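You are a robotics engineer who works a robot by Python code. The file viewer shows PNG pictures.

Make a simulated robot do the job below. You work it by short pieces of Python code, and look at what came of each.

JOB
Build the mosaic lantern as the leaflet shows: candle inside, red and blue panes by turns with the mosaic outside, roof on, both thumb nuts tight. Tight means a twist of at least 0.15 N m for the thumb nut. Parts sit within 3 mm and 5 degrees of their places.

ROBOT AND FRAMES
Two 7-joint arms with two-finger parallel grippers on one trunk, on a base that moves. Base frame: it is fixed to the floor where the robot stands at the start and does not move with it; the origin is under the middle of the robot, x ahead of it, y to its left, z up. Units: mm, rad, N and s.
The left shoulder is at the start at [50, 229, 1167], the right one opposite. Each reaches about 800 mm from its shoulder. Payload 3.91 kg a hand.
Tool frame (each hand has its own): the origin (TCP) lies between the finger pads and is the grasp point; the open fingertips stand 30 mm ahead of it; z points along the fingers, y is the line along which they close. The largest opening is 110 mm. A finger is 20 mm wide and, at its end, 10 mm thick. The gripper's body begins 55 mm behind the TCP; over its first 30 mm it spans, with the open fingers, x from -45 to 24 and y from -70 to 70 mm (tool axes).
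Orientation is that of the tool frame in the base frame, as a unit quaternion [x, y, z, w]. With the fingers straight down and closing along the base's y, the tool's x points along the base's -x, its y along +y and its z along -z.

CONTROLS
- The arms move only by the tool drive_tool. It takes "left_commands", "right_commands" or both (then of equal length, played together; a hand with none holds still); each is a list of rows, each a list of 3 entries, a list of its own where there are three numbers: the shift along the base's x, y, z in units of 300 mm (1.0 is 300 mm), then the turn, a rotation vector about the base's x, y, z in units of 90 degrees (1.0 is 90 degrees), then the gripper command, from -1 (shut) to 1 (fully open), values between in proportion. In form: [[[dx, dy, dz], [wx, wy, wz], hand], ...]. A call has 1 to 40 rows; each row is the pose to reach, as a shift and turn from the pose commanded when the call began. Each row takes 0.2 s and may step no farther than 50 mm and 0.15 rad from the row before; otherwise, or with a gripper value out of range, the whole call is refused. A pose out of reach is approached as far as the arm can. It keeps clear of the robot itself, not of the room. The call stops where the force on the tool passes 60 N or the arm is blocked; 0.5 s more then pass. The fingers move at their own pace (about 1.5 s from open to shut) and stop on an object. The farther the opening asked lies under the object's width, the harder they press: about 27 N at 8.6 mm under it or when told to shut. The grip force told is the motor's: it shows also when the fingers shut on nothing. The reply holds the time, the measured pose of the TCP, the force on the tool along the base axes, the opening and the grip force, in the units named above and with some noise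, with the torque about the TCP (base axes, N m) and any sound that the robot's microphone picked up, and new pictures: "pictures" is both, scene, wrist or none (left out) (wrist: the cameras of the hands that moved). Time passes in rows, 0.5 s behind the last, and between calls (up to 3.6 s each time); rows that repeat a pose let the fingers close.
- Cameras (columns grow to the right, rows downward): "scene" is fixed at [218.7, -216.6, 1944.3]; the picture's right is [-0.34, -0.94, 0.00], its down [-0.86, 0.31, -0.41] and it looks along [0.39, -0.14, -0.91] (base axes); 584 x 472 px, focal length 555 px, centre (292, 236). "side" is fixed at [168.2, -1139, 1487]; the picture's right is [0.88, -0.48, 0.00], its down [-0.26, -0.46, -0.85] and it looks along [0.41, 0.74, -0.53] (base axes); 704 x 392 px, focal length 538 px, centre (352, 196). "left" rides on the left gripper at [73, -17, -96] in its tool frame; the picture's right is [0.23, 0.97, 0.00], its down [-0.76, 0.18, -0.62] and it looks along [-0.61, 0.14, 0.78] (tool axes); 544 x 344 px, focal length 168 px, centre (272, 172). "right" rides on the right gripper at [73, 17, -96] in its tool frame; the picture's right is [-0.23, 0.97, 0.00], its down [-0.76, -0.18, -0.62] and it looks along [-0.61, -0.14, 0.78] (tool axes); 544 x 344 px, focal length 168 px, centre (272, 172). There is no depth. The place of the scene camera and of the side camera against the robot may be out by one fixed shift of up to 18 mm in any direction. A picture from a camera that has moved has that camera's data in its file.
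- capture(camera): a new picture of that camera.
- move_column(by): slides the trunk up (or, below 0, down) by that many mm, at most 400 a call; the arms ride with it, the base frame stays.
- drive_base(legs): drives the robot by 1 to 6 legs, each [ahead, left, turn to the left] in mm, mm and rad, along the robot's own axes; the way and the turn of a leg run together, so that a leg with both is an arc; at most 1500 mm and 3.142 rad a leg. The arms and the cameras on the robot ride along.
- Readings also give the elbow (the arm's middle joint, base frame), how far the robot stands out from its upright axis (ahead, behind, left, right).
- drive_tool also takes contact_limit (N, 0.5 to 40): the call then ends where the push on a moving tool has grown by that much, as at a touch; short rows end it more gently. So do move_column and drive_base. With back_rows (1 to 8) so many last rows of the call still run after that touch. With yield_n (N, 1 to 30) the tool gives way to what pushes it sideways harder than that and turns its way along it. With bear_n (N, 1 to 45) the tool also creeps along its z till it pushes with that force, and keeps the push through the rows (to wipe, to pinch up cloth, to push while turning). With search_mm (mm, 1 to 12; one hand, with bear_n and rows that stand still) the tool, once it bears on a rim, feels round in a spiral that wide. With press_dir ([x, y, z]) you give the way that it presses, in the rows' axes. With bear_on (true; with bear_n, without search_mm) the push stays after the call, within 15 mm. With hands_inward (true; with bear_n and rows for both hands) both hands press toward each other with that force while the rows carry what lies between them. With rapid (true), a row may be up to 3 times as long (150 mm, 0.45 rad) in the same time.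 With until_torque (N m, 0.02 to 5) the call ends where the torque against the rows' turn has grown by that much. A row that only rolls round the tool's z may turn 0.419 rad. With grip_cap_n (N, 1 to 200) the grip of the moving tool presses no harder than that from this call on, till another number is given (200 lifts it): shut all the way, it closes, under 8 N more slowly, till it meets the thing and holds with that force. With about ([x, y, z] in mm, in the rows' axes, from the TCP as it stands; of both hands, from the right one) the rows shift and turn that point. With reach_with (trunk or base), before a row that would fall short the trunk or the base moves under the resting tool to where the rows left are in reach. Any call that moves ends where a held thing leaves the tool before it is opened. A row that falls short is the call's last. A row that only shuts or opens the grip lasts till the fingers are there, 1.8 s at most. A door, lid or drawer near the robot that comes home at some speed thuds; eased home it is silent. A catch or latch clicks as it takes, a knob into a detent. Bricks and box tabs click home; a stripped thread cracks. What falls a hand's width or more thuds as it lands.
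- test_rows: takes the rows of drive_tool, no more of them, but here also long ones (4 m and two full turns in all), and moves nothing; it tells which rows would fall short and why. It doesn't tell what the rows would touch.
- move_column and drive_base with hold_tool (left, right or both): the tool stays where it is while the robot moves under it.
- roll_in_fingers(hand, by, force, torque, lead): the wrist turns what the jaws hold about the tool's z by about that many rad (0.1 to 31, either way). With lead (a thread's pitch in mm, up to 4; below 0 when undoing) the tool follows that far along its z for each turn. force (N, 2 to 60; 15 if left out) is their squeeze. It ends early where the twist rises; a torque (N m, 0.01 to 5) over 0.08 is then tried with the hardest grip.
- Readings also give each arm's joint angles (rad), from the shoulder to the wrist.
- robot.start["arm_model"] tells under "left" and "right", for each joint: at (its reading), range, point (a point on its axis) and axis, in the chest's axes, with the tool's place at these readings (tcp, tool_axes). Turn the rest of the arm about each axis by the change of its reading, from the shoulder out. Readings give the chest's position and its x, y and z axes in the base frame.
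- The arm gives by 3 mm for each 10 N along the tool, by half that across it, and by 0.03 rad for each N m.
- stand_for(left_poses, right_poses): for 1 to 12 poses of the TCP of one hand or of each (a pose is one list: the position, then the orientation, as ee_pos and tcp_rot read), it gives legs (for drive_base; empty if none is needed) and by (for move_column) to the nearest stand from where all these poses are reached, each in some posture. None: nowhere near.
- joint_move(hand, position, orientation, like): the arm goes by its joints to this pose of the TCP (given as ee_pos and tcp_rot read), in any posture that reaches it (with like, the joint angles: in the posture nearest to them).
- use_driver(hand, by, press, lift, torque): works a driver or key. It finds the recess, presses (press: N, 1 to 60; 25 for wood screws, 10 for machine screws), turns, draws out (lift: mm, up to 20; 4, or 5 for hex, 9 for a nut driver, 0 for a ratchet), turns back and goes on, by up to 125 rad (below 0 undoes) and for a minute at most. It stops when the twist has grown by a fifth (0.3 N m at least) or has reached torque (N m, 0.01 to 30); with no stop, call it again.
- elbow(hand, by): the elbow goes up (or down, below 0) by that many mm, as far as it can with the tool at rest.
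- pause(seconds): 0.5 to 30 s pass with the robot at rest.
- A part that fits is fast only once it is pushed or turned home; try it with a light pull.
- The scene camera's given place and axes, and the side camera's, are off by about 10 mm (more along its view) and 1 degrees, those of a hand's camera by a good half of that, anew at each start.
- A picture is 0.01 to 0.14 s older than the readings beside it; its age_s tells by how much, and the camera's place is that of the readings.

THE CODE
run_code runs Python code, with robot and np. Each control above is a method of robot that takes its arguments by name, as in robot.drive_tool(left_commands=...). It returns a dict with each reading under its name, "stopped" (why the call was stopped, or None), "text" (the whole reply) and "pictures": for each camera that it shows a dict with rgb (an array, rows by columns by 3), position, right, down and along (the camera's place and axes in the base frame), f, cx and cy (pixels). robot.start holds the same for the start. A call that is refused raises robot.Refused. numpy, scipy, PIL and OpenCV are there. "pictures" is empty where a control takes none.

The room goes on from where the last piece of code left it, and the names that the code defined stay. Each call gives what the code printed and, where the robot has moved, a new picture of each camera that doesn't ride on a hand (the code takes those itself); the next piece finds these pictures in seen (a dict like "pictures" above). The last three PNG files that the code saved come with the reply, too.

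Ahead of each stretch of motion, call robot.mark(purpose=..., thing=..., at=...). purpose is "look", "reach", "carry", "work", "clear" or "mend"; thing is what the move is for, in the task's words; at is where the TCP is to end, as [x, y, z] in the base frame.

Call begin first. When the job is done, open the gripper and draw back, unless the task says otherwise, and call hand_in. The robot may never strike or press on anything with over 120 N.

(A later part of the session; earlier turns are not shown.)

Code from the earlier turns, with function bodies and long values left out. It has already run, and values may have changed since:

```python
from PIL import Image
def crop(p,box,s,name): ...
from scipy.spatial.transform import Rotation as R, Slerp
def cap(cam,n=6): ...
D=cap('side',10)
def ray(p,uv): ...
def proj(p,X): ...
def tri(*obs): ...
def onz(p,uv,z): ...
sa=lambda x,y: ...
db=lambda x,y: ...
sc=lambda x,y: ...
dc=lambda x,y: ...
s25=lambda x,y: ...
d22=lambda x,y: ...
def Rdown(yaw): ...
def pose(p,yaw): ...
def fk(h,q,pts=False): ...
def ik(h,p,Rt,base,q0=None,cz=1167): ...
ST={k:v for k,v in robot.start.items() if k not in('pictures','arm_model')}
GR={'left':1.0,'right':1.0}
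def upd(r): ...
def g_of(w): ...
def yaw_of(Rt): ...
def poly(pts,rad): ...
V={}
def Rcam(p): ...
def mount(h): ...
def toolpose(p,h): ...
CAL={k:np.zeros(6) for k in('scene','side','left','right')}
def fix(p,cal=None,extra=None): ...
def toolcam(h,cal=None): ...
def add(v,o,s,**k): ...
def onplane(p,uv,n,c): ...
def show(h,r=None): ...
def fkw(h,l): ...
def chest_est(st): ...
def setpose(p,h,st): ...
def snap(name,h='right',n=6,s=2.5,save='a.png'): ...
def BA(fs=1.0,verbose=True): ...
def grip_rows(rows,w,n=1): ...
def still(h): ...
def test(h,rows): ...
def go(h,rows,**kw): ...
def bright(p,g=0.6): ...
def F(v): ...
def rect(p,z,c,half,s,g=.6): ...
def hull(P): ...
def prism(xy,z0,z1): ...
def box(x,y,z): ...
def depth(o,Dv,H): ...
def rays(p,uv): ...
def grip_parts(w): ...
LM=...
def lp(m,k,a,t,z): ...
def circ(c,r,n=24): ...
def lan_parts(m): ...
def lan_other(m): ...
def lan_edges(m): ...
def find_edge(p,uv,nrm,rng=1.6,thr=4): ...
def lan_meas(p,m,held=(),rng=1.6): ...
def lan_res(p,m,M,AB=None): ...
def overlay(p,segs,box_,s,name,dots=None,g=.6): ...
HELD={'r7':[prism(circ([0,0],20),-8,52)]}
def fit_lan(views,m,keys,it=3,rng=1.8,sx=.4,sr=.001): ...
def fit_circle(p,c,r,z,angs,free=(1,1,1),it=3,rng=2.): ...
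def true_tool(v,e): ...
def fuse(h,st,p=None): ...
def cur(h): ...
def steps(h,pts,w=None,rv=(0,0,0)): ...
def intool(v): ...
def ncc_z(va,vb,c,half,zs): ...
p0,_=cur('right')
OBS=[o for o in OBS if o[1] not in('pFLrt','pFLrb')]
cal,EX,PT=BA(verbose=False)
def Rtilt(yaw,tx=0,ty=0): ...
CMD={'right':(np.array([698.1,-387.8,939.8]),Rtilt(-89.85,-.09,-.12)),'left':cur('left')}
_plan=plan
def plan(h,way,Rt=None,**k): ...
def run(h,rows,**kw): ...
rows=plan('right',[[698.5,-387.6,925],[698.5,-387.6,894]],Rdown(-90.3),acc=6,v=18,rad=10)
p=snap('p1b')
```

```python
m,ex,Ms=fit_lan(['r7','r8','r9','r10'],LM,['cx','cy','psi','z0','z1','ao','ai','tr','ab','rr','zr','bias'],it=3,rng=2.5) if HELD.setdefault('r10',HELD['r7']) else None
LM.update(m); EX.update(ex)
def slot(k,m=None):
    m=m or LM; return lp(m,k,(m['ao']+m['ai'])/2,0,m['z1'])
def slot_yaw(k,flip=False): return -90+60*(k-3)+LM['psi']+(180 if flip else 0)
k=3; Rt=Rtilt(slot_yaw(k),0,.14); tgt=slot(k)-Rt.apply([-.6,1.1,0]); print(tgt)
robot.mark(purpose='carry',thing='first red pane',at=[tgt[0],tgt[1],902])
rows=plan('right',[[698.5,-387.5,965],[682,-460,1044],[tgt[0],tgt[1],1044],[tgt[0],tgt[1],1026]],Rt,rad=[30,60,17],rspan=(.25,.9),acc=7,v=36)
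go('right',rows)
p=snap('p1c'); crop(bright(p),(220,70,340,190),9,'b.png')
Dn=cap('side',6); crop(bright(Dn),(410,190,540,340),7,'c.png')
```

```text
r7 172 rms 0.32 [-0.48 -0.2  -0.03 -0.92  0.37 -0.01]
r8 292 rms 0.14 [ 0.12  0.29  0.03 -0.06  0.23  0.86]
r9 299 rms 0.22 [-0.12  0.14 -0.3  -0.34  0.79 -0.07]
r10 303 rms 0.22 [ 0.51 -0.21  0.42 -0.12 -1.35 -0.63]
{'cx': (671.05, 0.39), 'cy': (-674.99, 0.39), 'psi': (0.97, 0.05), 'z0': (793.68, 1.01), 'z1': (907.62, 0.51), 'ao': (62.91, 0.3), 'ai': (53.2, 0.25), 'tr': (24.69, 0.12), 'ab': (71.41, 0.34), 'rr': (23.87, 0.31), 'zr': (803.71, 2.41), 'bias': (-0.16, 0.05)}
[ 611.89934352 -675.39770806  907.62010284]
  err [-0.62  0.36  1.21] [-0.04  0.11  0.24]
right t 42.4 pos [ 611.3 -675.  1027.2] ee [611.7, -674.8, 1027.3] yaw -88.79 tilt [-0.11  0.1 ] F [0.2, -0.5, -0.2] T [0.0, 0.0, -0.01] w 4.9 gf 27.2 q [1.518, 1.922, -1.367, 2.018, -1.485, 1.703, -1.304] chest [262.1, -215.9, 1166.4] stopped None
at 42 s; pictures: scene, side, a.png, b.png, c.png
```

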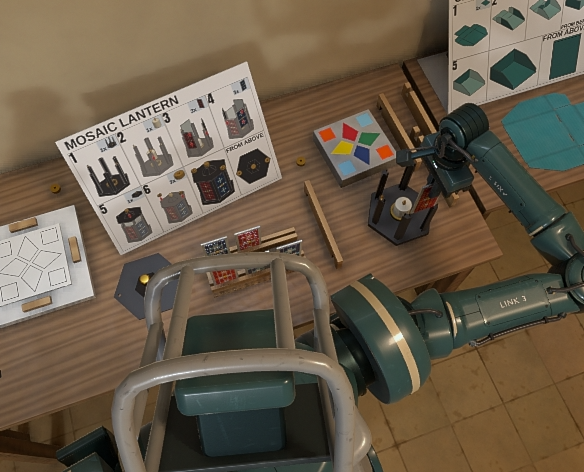

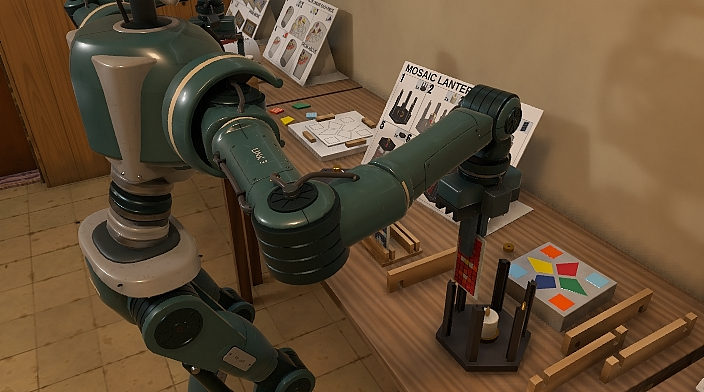

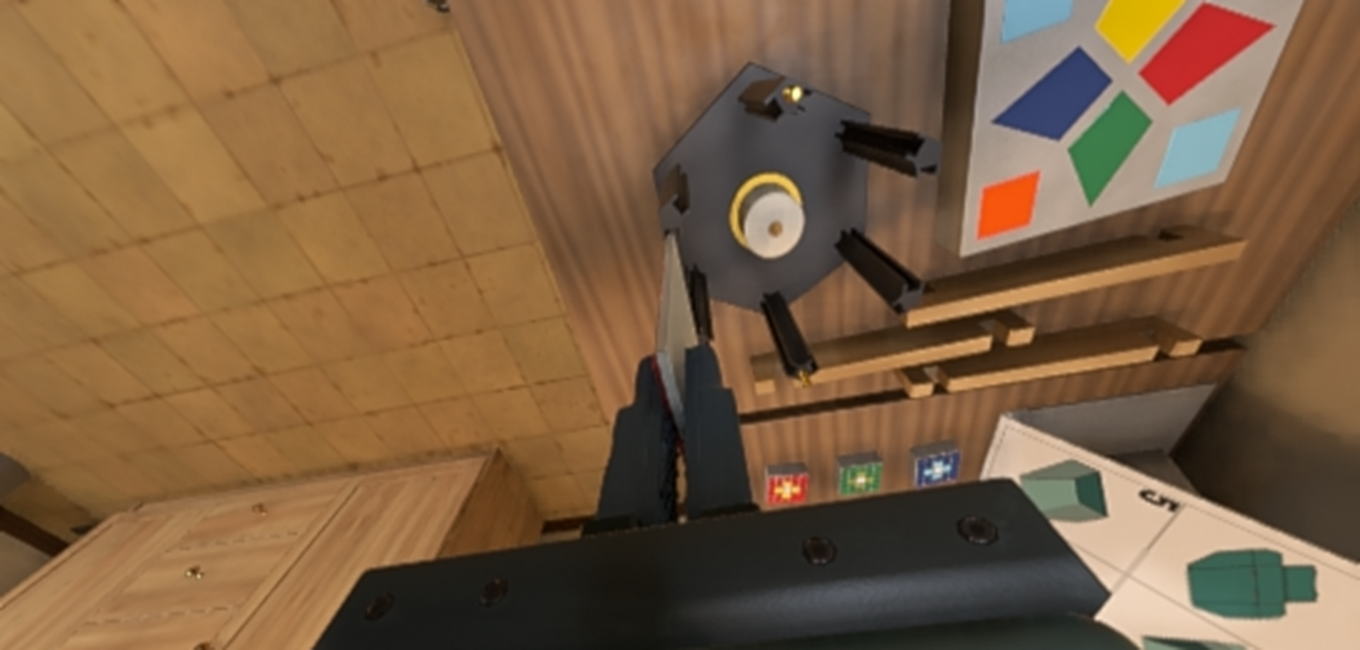

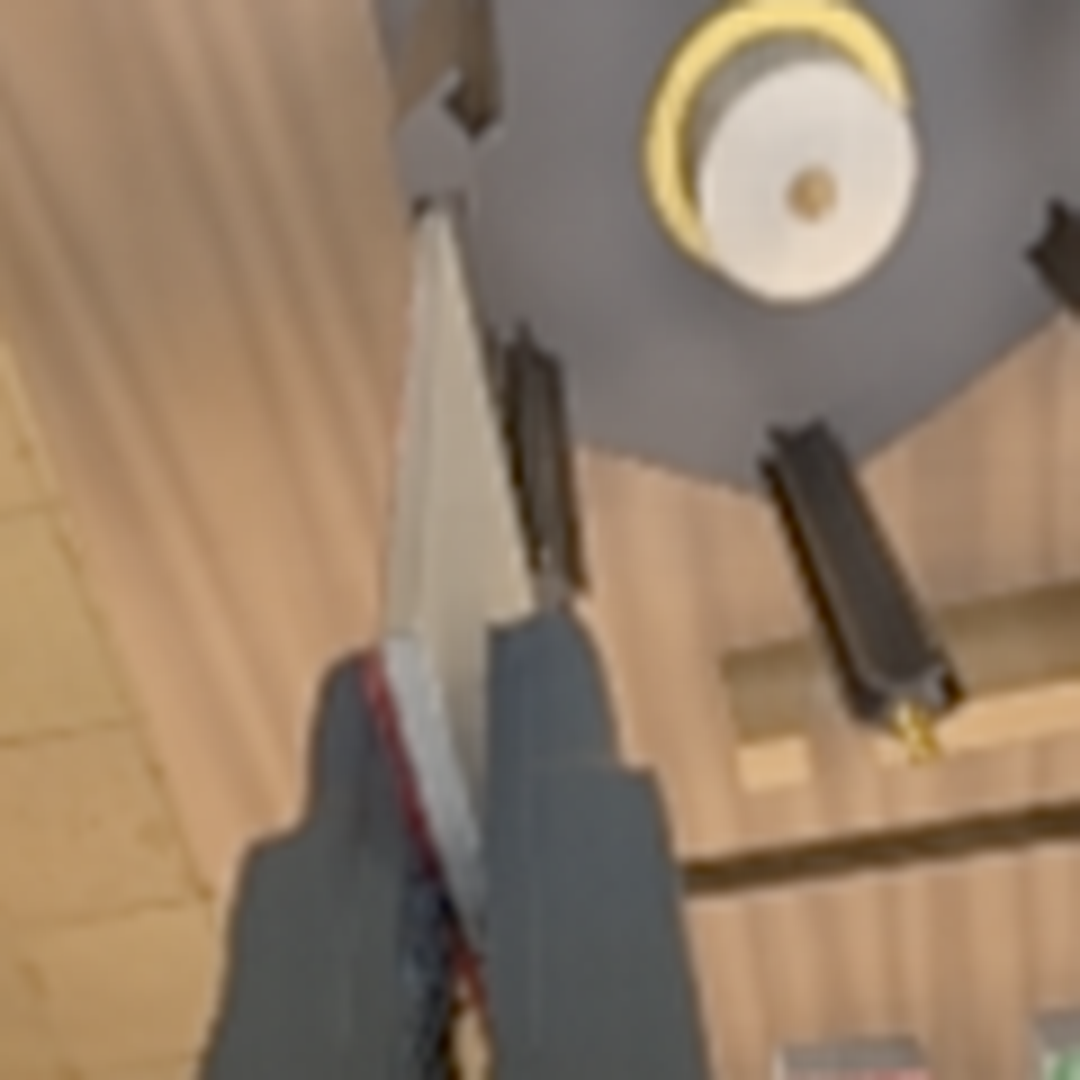

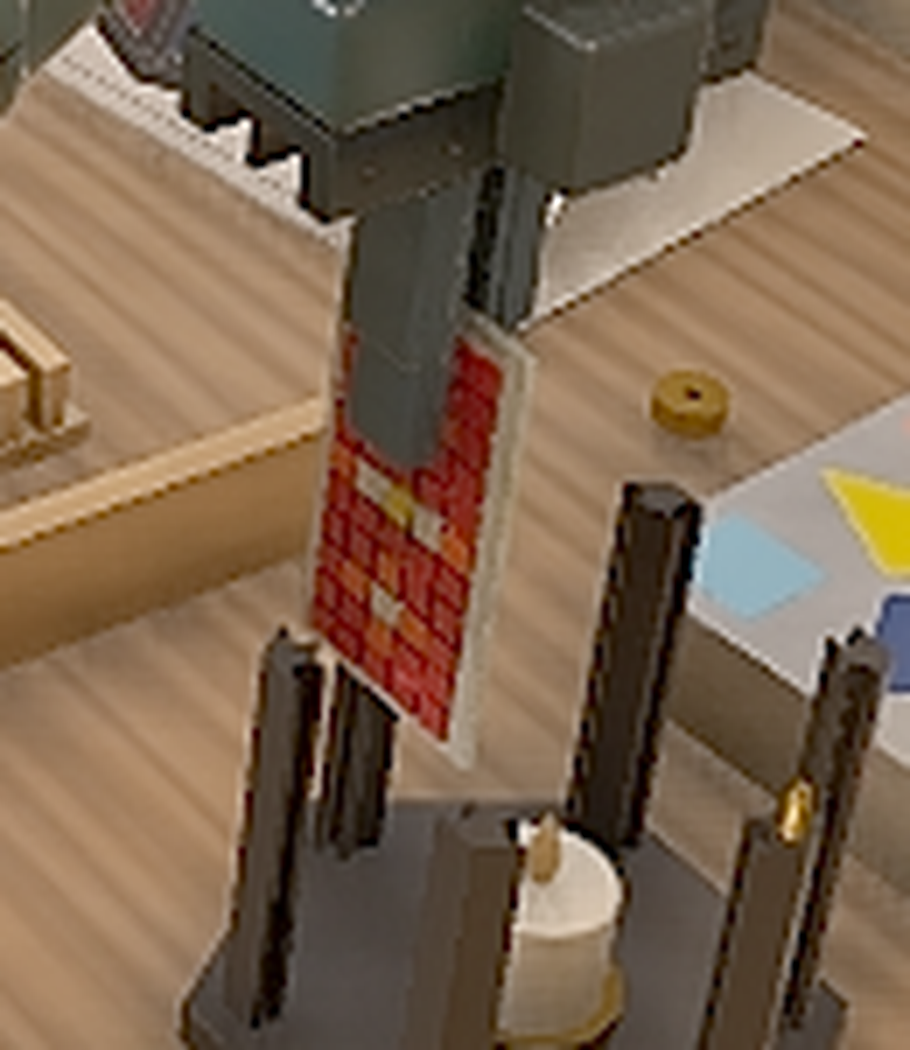

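```python
PANE_T=[box([-29.5,29.5],[-3.5,3.5],[-5,110])]
HELD['p1c']=PANE_T
m,ex,Ms=fit_lan(['r7','r8','r9','p1c'],LM,['cx','cy','psi','z0','z1','ao','ai','tr','ab','bias'],it=4,rng=2.5)
print(len(Ms['p1c']['uv']))
t,Rt=true_tool('p1c',ex['p1c']); print('tool',t,yaw_of(Rt))
tcm=toolcam('right')
print('top corner',onplane(tcm,(220+398/9,70+640/9),[0,0,1],-3.6).round(2))
for z in(104,106,108): print('bottom corner',onplane(tcm,(220+437/9,70+208/9),[0,0,1],z).round(2))
Df=fix(D); a=onplane(Df,(410+530/7,190+355/7),[0,1,0],-703.5); b=onplane(Df,(410+466/7,190+768/7),[0,1,0],-703.5); print(a,b,a-b)
def inslot(X,k,m):
    th=np.radians(m['psi']+60*k); d=X-slot(k,m); return np.array([d[0]*np.cos(th)+d[1]*np.sin(th),-d[0]*np.sin(th)+d[1]*np.cos(th),d[2]]).round(2)
print('bottom in slot',inslot(t+Rt.apply([-.6-.26,1.1,106]),3,m))
P_=fix(V['p1c'],None,ex['p1c']); c_=slot(3,m)
Image.fromarray(rect(P_,m['z1'],(c_[0]+10,c_[1]),50,10)).save('a.png')
overlay(P_,[],np.array([250,15,390,165]),7,'b.png',Ms['p1c']['uv'])
Sn=cap('scene',6); crop(bright(Sn),(400,170,460,230),14,'c.png')
```

```text
r7 169 rms 0.18 [-0.25 -0.18  0.17 -1.33  1.81 -0.07]
r8 295 rms 0.14 [ 0.15  0.19  0.27 -0.04  0.23  0.18]
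r9 294 rms 0.16 [-0.05  0.   -0.22 -0.25  0.81 -1.19]
p1c 191 rms 0.18 [ 0.12  0.   -0.15  0.04  0.43  0.73]
{'cx': (670.81, 0.28), 'cy': (-675.3, 0.32), 'psi': (0.92, 0.05), 'z0': (792.78, 0.85), 'z1': (907.52, 0.49), 'ao': (63.21, 0.2), 'ai': (53.39, 0.18), 'tr': (24.76, 0.1), 'ab': (71.83, 0.24), 'bias': (-0.23, 0.05)}
191
tool [ 611.41149105 -675.04539763 1027.06855971] -88.74975808854254
top corner [27.41  1.06 -3.6 ]
bottom corner [ 29.03   2.13 104.  ]
bottom corner [ 28.56   1.97 106.  ]
bottom corner [ 28.1    1.82 108.  ]
[ 611.71626672 -703.5        1036.78646369] [ 612.07983171 -703.5         925.16470668] [ -0.36356499   0.         111.62175701]
bottom in slot [ 0.23 -0.55 13.54]
at 42 s; pictures: a.png, b.png, c.png
```

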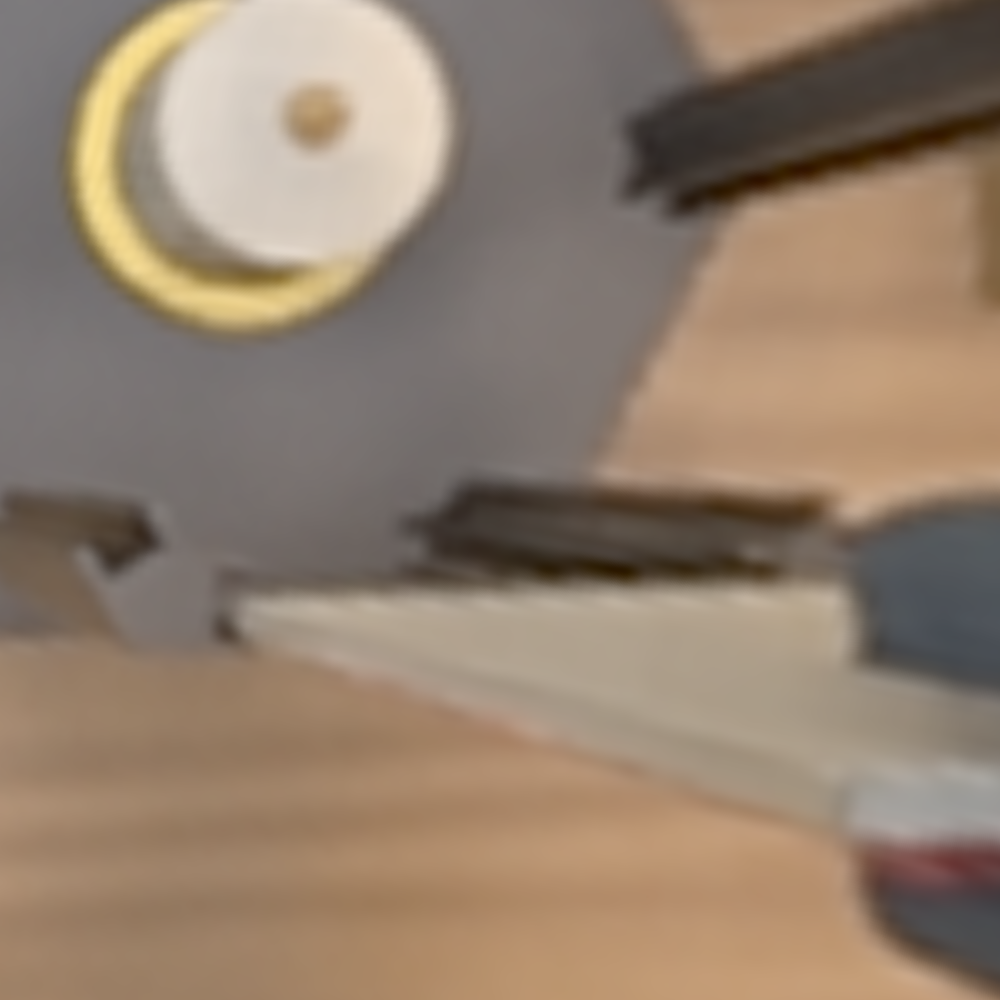

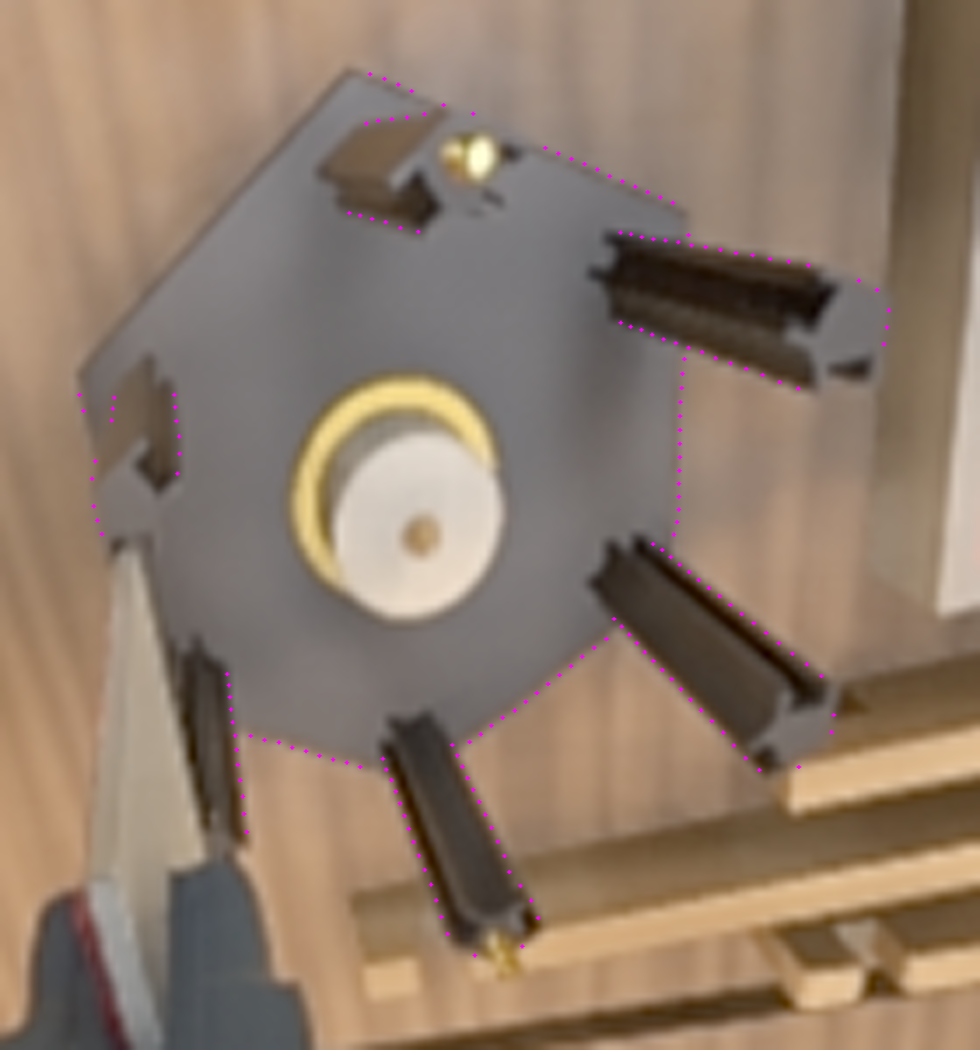

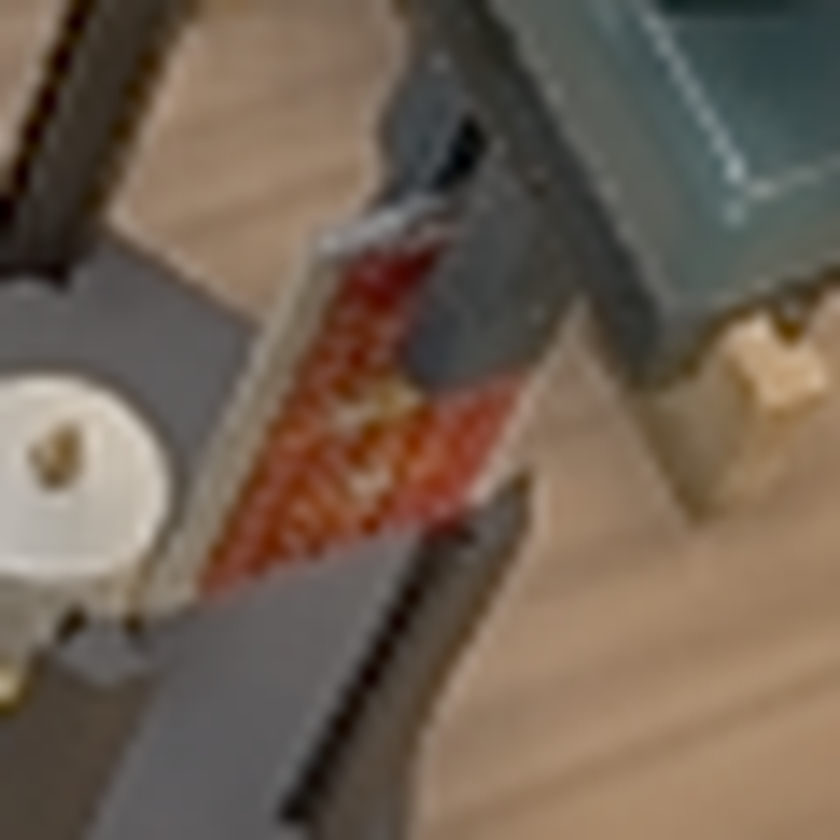

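```python
LM.update(m); EX.update(ex)
PB=np.array([-.5,1.6,109.])
Rw=Rtilt(slot_yaw(3),-.1,.05)
tgt=slot(3)+[0,0,2.5]-Rw.apply(PB); print(tgt,CMD['right'][0])
go('right',plan('right',[tgt],Rw,acc=2,v=3,vend=1.5))
def check(name,k,PB,pic=True):
    p=snap(name,save=None); HELD[name]=PANE_T
    m,ex,Ms=fit_lan([name],LM,['bias'],it=3,rng=2.2,sx=.6,sr=.0008); EX.update(ex)
    t,Rt=true_tool(name,ex[name]); t2,R2=cur('right')
    print('foot in slot (vision)',inslot(t+Rt.apply(PB),k,LM),'(joints)',inslot(t2+R2.apply(PB),k,LM),'yaw off %.2f'%((yaw_of(Rt)-slot_yaw(k)+90)%180-90))
    if pic: crop(bright(p),(235,70,315,170),11,'a.png')
    return t,Rt
check('p1d',3,PB)
```

```text
[ 611.10632387 -675.86281288 1019.02752161] [ 611.80615459 -675.34393258 1026.18169607]
  err [ 0.49 -0.37  1.53] [ 0.03 -0.16  0.26]
right t 43.4 pos [ 611.6 -676.2 1020.6] ee [611.6, -676.4, 1019.3] yaw -88.82 tilt [0.06 0.08] F [0.2, 0.6, -0.1] T [0.0, 0.02, -0.01] w 4.9 gf 27.3 q [1.51, 1.927, -1.384, 2.019, -1.494, 1.677, -1.309] chest [262.0, -215.9, 1166.4] stopped None
p1d 199 rms 0.22 [-0.46  0.26 -0.68  0.22  2.15  0.29]
{'bias': (-0.3, 0.04)}
foot in slot (vision) [ 0.09 -0.    3.38] (joints) [-0.78  0.31  4.04] yaw off 0.28
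at 43 s; pictures: scene, side, a.png
```

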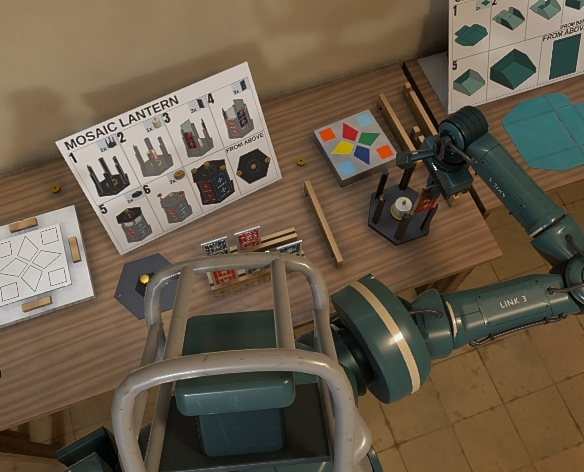

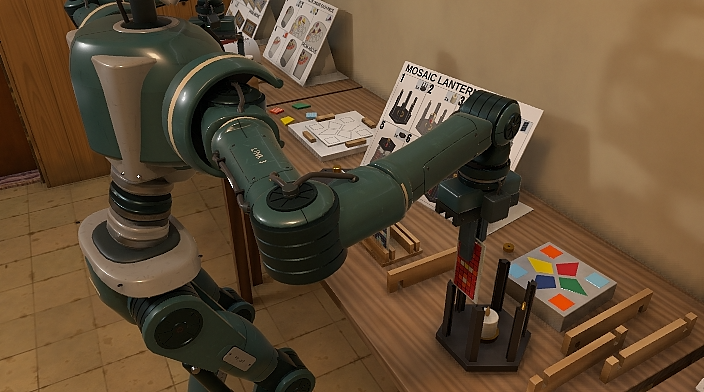

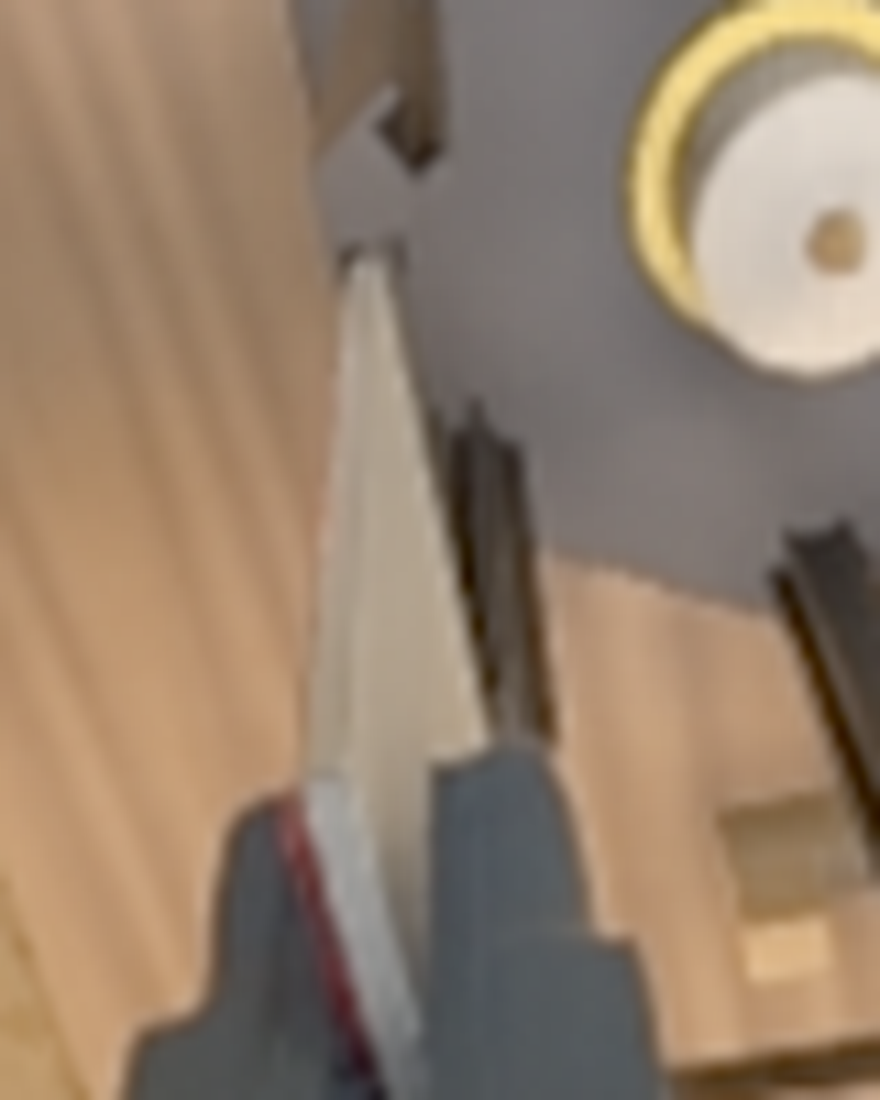

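```python
def slide_rows(h0,dxy=(0,0)):
    """h0: height of the foot over the mouth"""
    zs=[];z=0
    while z<h0-4: z+=2.5; zs.append(z)
    while z<h0+3: z+=1.5; zs.append(z)
    zs+=[z+2.5,z+6]; z+=6
    while z<h0+104: z+=4.9; zs.append(z)
    while z<h0+110: z+=2.8; zs.append(z)
    while z<h0+118: z+=1.6; zs.append(z)
    return steps('right',[[dxy[0],dxy[1],-z] for z in zs])
rows=slide_rows(3.4); print(len(rows))
r=go('right',rows,contact_limit=4.5)
p=snap('p1e'); Dn=cap('side',4); crop(bright(Dn),(420,220,550,380),6,'b.png')
```

```text
33
right t 50.5 pos [ 611.5 -675.8  901.5] ee [611.3, -675.8, 901.8] yaw -88.73 tilt [-0.07  0.07] F [0.2, -0.1, 1.5] T [0.0, -0.01, 0.0] w 4.9 gf 27.2 q [1.395, 1.89, -1.698, 1.997, -1.642, 1.281, -1.295] chest [261.6, -216.5, 1167.8] stopped stopped in row 33 (right hand): the force on the tool changed by as much as was asked; the commanded pose now lies on the row's line, as far along as the tool got
at 50 s; pictures: scene, side, a.png, b.png
```

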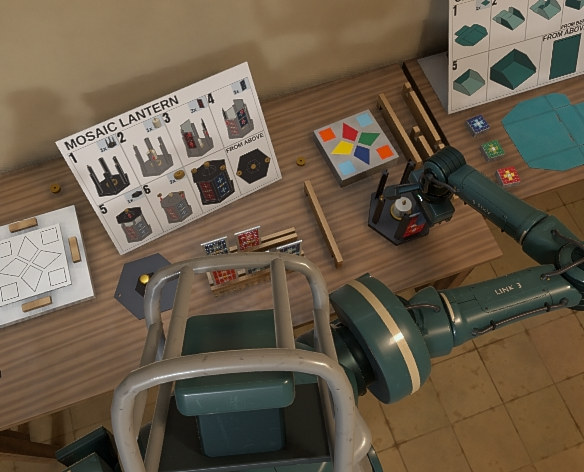

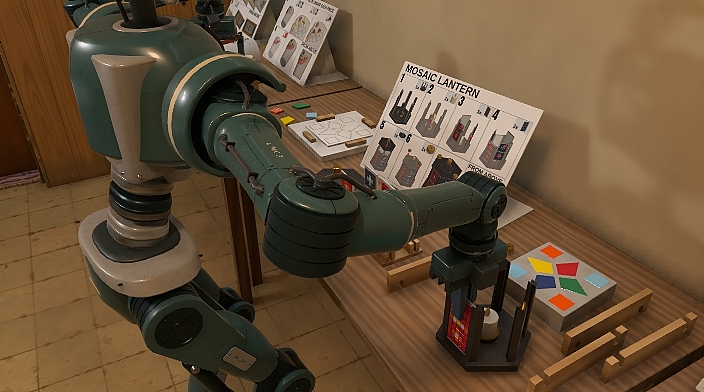

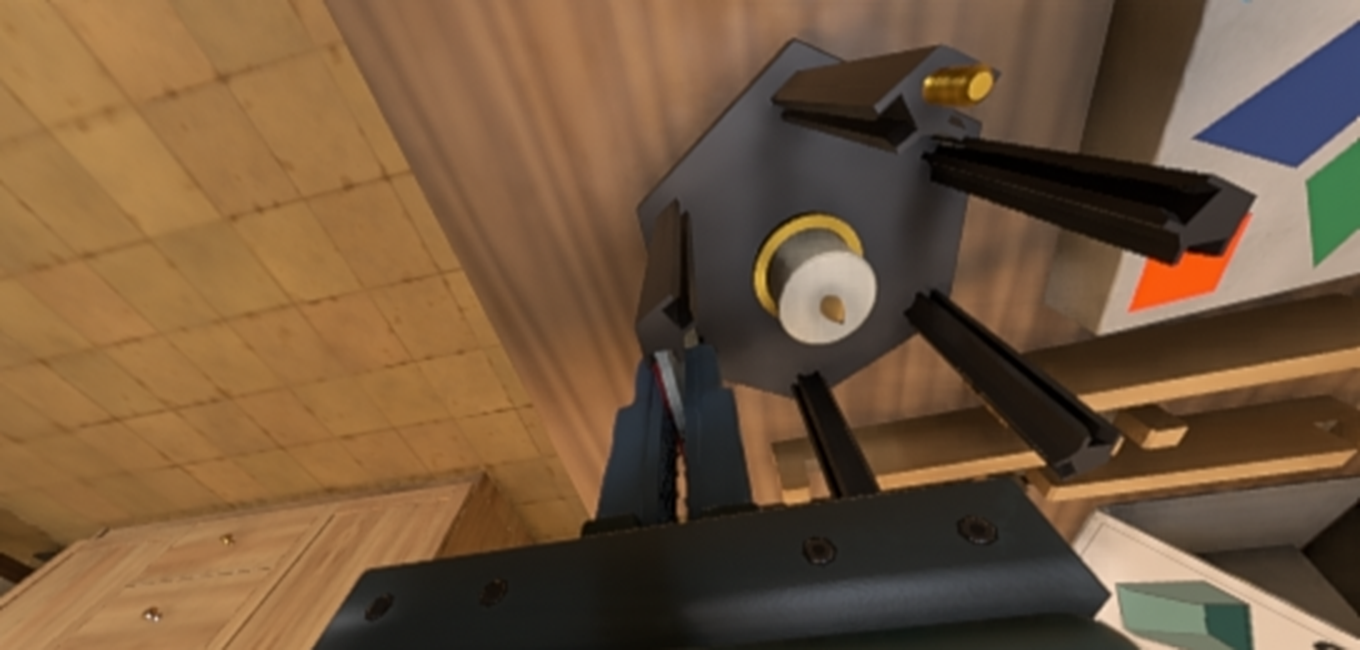

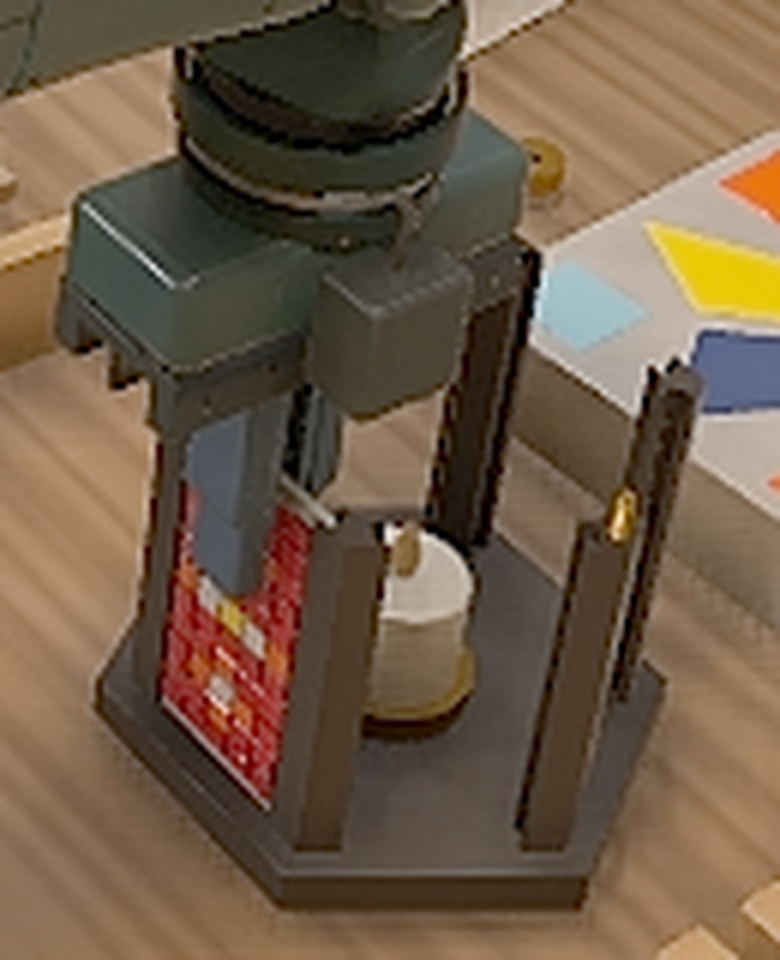

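```python
PANES=[3]; HELD['p1e']=PANE_T
def fetch(name,xy,yaw,turn=None):
    p0=CMD['right'][0]
    robot.mark(purpose='clear',thing='pane',at=[p0[0],p0[1],p0[2]])
    go('right',steps('right',[[0,0,0]],w=24))
    robot.mark(purpose='reach',thing=name,at=[xy[0],xy[1],894])
    rows=plan('right',[[p0[0],p0[1],975],[xy[0],xy[1],975],[xy[0],xy[1],894]],Rdown(yaw),turn=turn,rad=[30,36],rspan=(.14,.84),acc=8,v=40)
    go('right',rows)
fetch('second red pane',(639.3,-240.9),-90.3)
p=snap('p2a'); crop(bright(p),(220,70,340,210),8,'b.png')
```

```text
err [0.35 0.09 0.02] [ 0.02 -0.01  0.31]
right t 51.2 pos [ 611.5 -675.8  901.5] ee [611.2, -675.8, 901.8] yaw -88.73 tilt [-0.07  0.07] F [-1.2, -0.6, -0.2] T [-0.02, -0.02, 0.04] w 24.1 gf 0.1 q [1.395, 1.89, -1.698, 1.997, -1.642, 1.281, -1.295] chest [261.6, -216.6, 1167.9] stopped None
  err [-0.32 -0.06  0.41] [-0.07 -0.09  0.03]
right t 55.3 pos [ 639.  -241.   894.4] ee [638.7, -241.0, 894.0] yaw -90.27 tilt [ 0.09 -0.07] F [-0.5, -0.5, -0.1] T [0.0, -0.02, -0.02] w 24.1 gf 0.0 q [1.358, 0.602, -1.62, 2.039, -1.806, 1.501, 0.068] chest [261.7, -216.6, 1167.4] stopped None
at 55 s; pictures: scene, side, a.png, b.png
```

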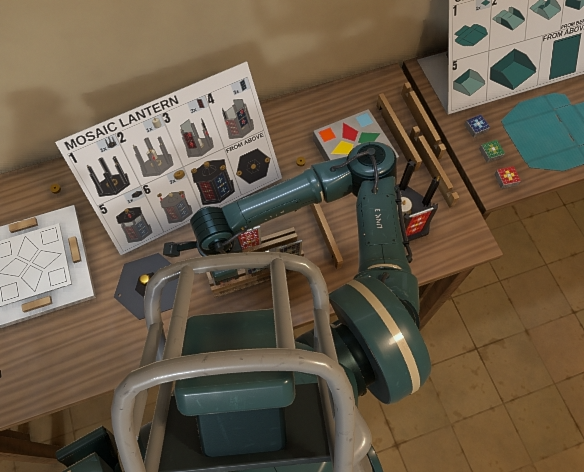

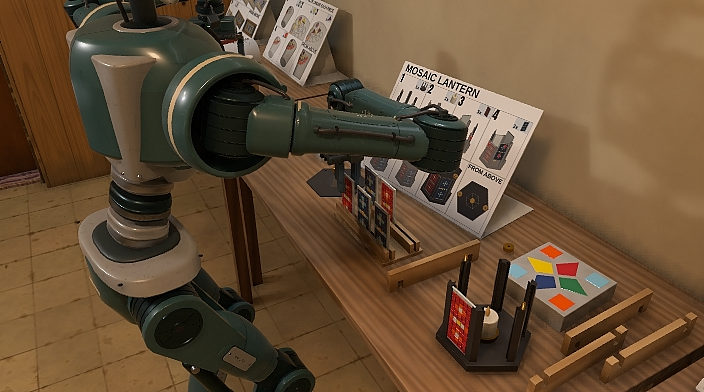

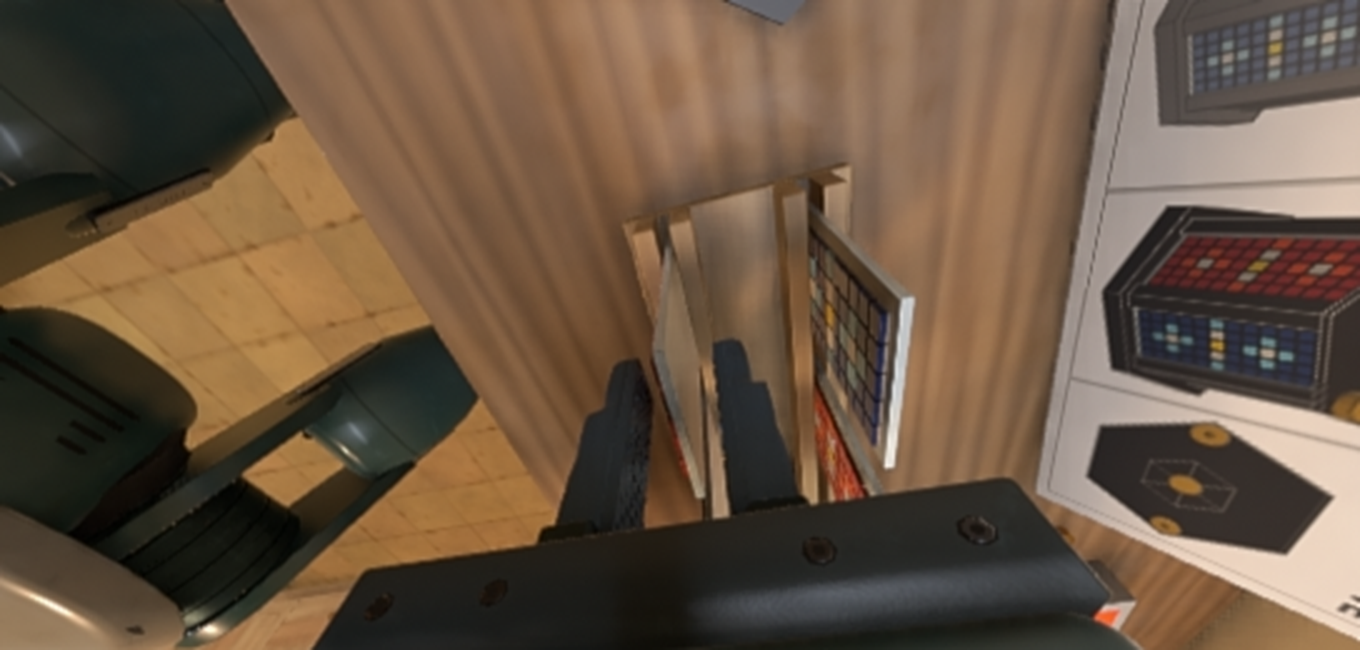

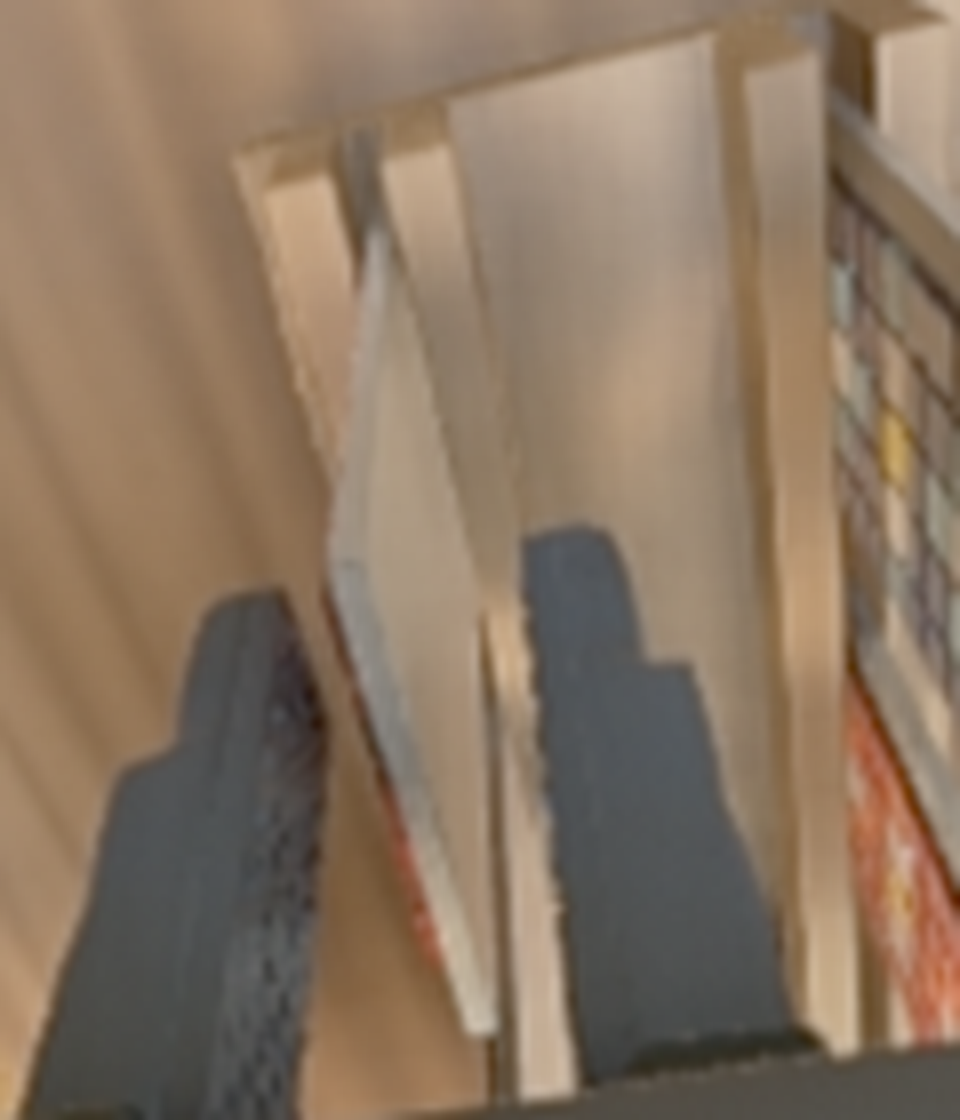

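```python
def in_hand(v,near,far,ztop=897.2):
    P_=fix(V[v]); a=onz(P_,near,ztop); b=onz(P_,far,ztop); t,Rt=V[v]['tcp'],V[v]['Rt']
    u=(a-b)/np.linalg.norm(a-b); mid=(2*(a-28*u)+(b+28*u))/3
    print('corners',a.round(1),b.round(1),'width %.1f'%np.linalg.norm(a-b)); foot=Rt.inv().apply(mid-[0,0,112.6]-t); print('top',Rt.inv().apply(mid-t).round(2),'foot',foot.round(2))
    return foot
foot=in_hand('p2a',(220+346/8,70+562/8),(220+481/8,70+1037/8))
print('b1',onz(fix(V['p2a']),s25(908,297),897.2),onz(fix(V['p2a']),s25(890,467),897.2))
m,ex,Ms=fit_lan(['r7','r8','r9','p1c','p1d','p1e'],LM,['cx','cy','psi','z0','z1','ao','ai','tr','ab','bias'],it=3,rng=2.5); LM.update(m); EX.update(ex)
def carry(name,k,PB,flip=False,turn=None,hgap=5):
    go('right',steps('right',[[0,0,0]]*2,w=0))
    assert 3.5<ST['right_width']<6.5
    p0=CMD['right'][0]; _,Rg=cur('right')
    Rw=R.from_euler('z',slot_yaw(k,flip)-yaw_of(Rg),degrees=True)*Rg; zt=Rw.inv().apply([0,0,-1])
    Rw=Rw*R.from_rotvec([-zt[1],0,0])
    tgt=slot(k)+[0,0,hgap]-Rw.apply(PB)
    robot.mark(purpose='carry',thing=name,at=[tgt[0],tgt[1],902])
    rows=plan('right',[[p0[0],p0[1],1046],[tgt[0],tgt[1],1046],tgt],Rw,turn=turn,rad=[34,22],rspan=(.22,.93),acc=7,v=38,wv=.14)
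    go('right',rows)
PB=np.array([foot[0]+.2,1.6,foot[2]])
carry('second red pane',1,PB,turn=-120)
t,Rt=check('p2c',1,PB); crop(V['p2c'],(0,0,544,260),2.5,'b.png')
```

```text
corners [ 639.6 -213.2  897.2] [ 638.9 -270.1  897.2] width 56.9
top [-0.57  0.27 -2.79] foot [-4.4000e-01  1.0000e-01  1.0981e+02]
b1 [ 699.49743091 -213.04110249  897.2       ] [ 699.6767353  -269.01021672  897.2       ]
r7 146 rms 0.33 [-0.32 -0.26  0.15 -1.13  0.15 -0.12]
r8 255 rms 0.14 [ 0.37  0.19  0.19 -0.24  0.23  0.27]
r9 264 rms 0.16 [ 0.2   0.   -0.31 -0.43  1.12 -1.04]
p1c 188 rms 0.17 [ 0.18  0.02 -0.14 -0.12  0.3   1.05]
p1d 197 rms 0.21 [-0.17  0.2  -0.43  0.33  2.92  0.74]
p1e 358 rms 0.19 [-0.25 -0.17  0.59  0.1   0.16 -1.78]
{'cx': (670.98, 0.27), 'cy': (-675.37, 0.29), 'psi': (0.93, 0.05), 'z0': (792.86, 0.8), 'z1': (907.39, 0.47), 'ao': (63.29, 0.19), 'ai': (53.36, 0.16), 'tr': (24.79, 0.09), 'ab': (71.8, 0.22), 'bias': (-0.29, 0.04)}
  err [0.02 0.34 0.93] [ 0.05 -0.12  0.  ]
right t 56.3 pos [ 639.3 -240.6  895. ] ee [638.8, -240.9, 894.2] yaw -90.29 tilt [0.13 0.04] F [0.3, -0.9, 0.4] T [0.01, -0.01, -0.05] w 4.9 gf 27.6 q [1.358, 0.602, -1.618, 2.039, -1.806, 1.501, 0.068] chest [261.6, -216.6, 1167.4] stopped None
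  err [ 0.44  0.79 -1.24] [-0.2  -0.13  0.27]
right t 61.6 pos [ 700.7 -622.3 1021. ] ee [701.4, -623.9, 1022.0] yaw 151.20 tilt [ 0.17 -0.21] F [-0.1, 0.4, -0.6] T [-0.02, 0.0, -0.01] w 4.9 gf 27.3 q [1.529, 1.587, -1.391, 1.854, -1.536, 1.702, 0.956] chest [261.7, -216.6, 1167.9] stopped None
p2c 151 rms 0.19 [ 1.43 -1.86  1.11 -0.04 -0.24 -0.1 ]
{'bias': (-0.28, 0.05)}
foot in slot (vision) [-0.21 -2.62  4.86] (joints) [ 0.7  -0.42  3.77] yaw off 0.26
at 62 s; pictures: scene, side, a.png, b.png
```

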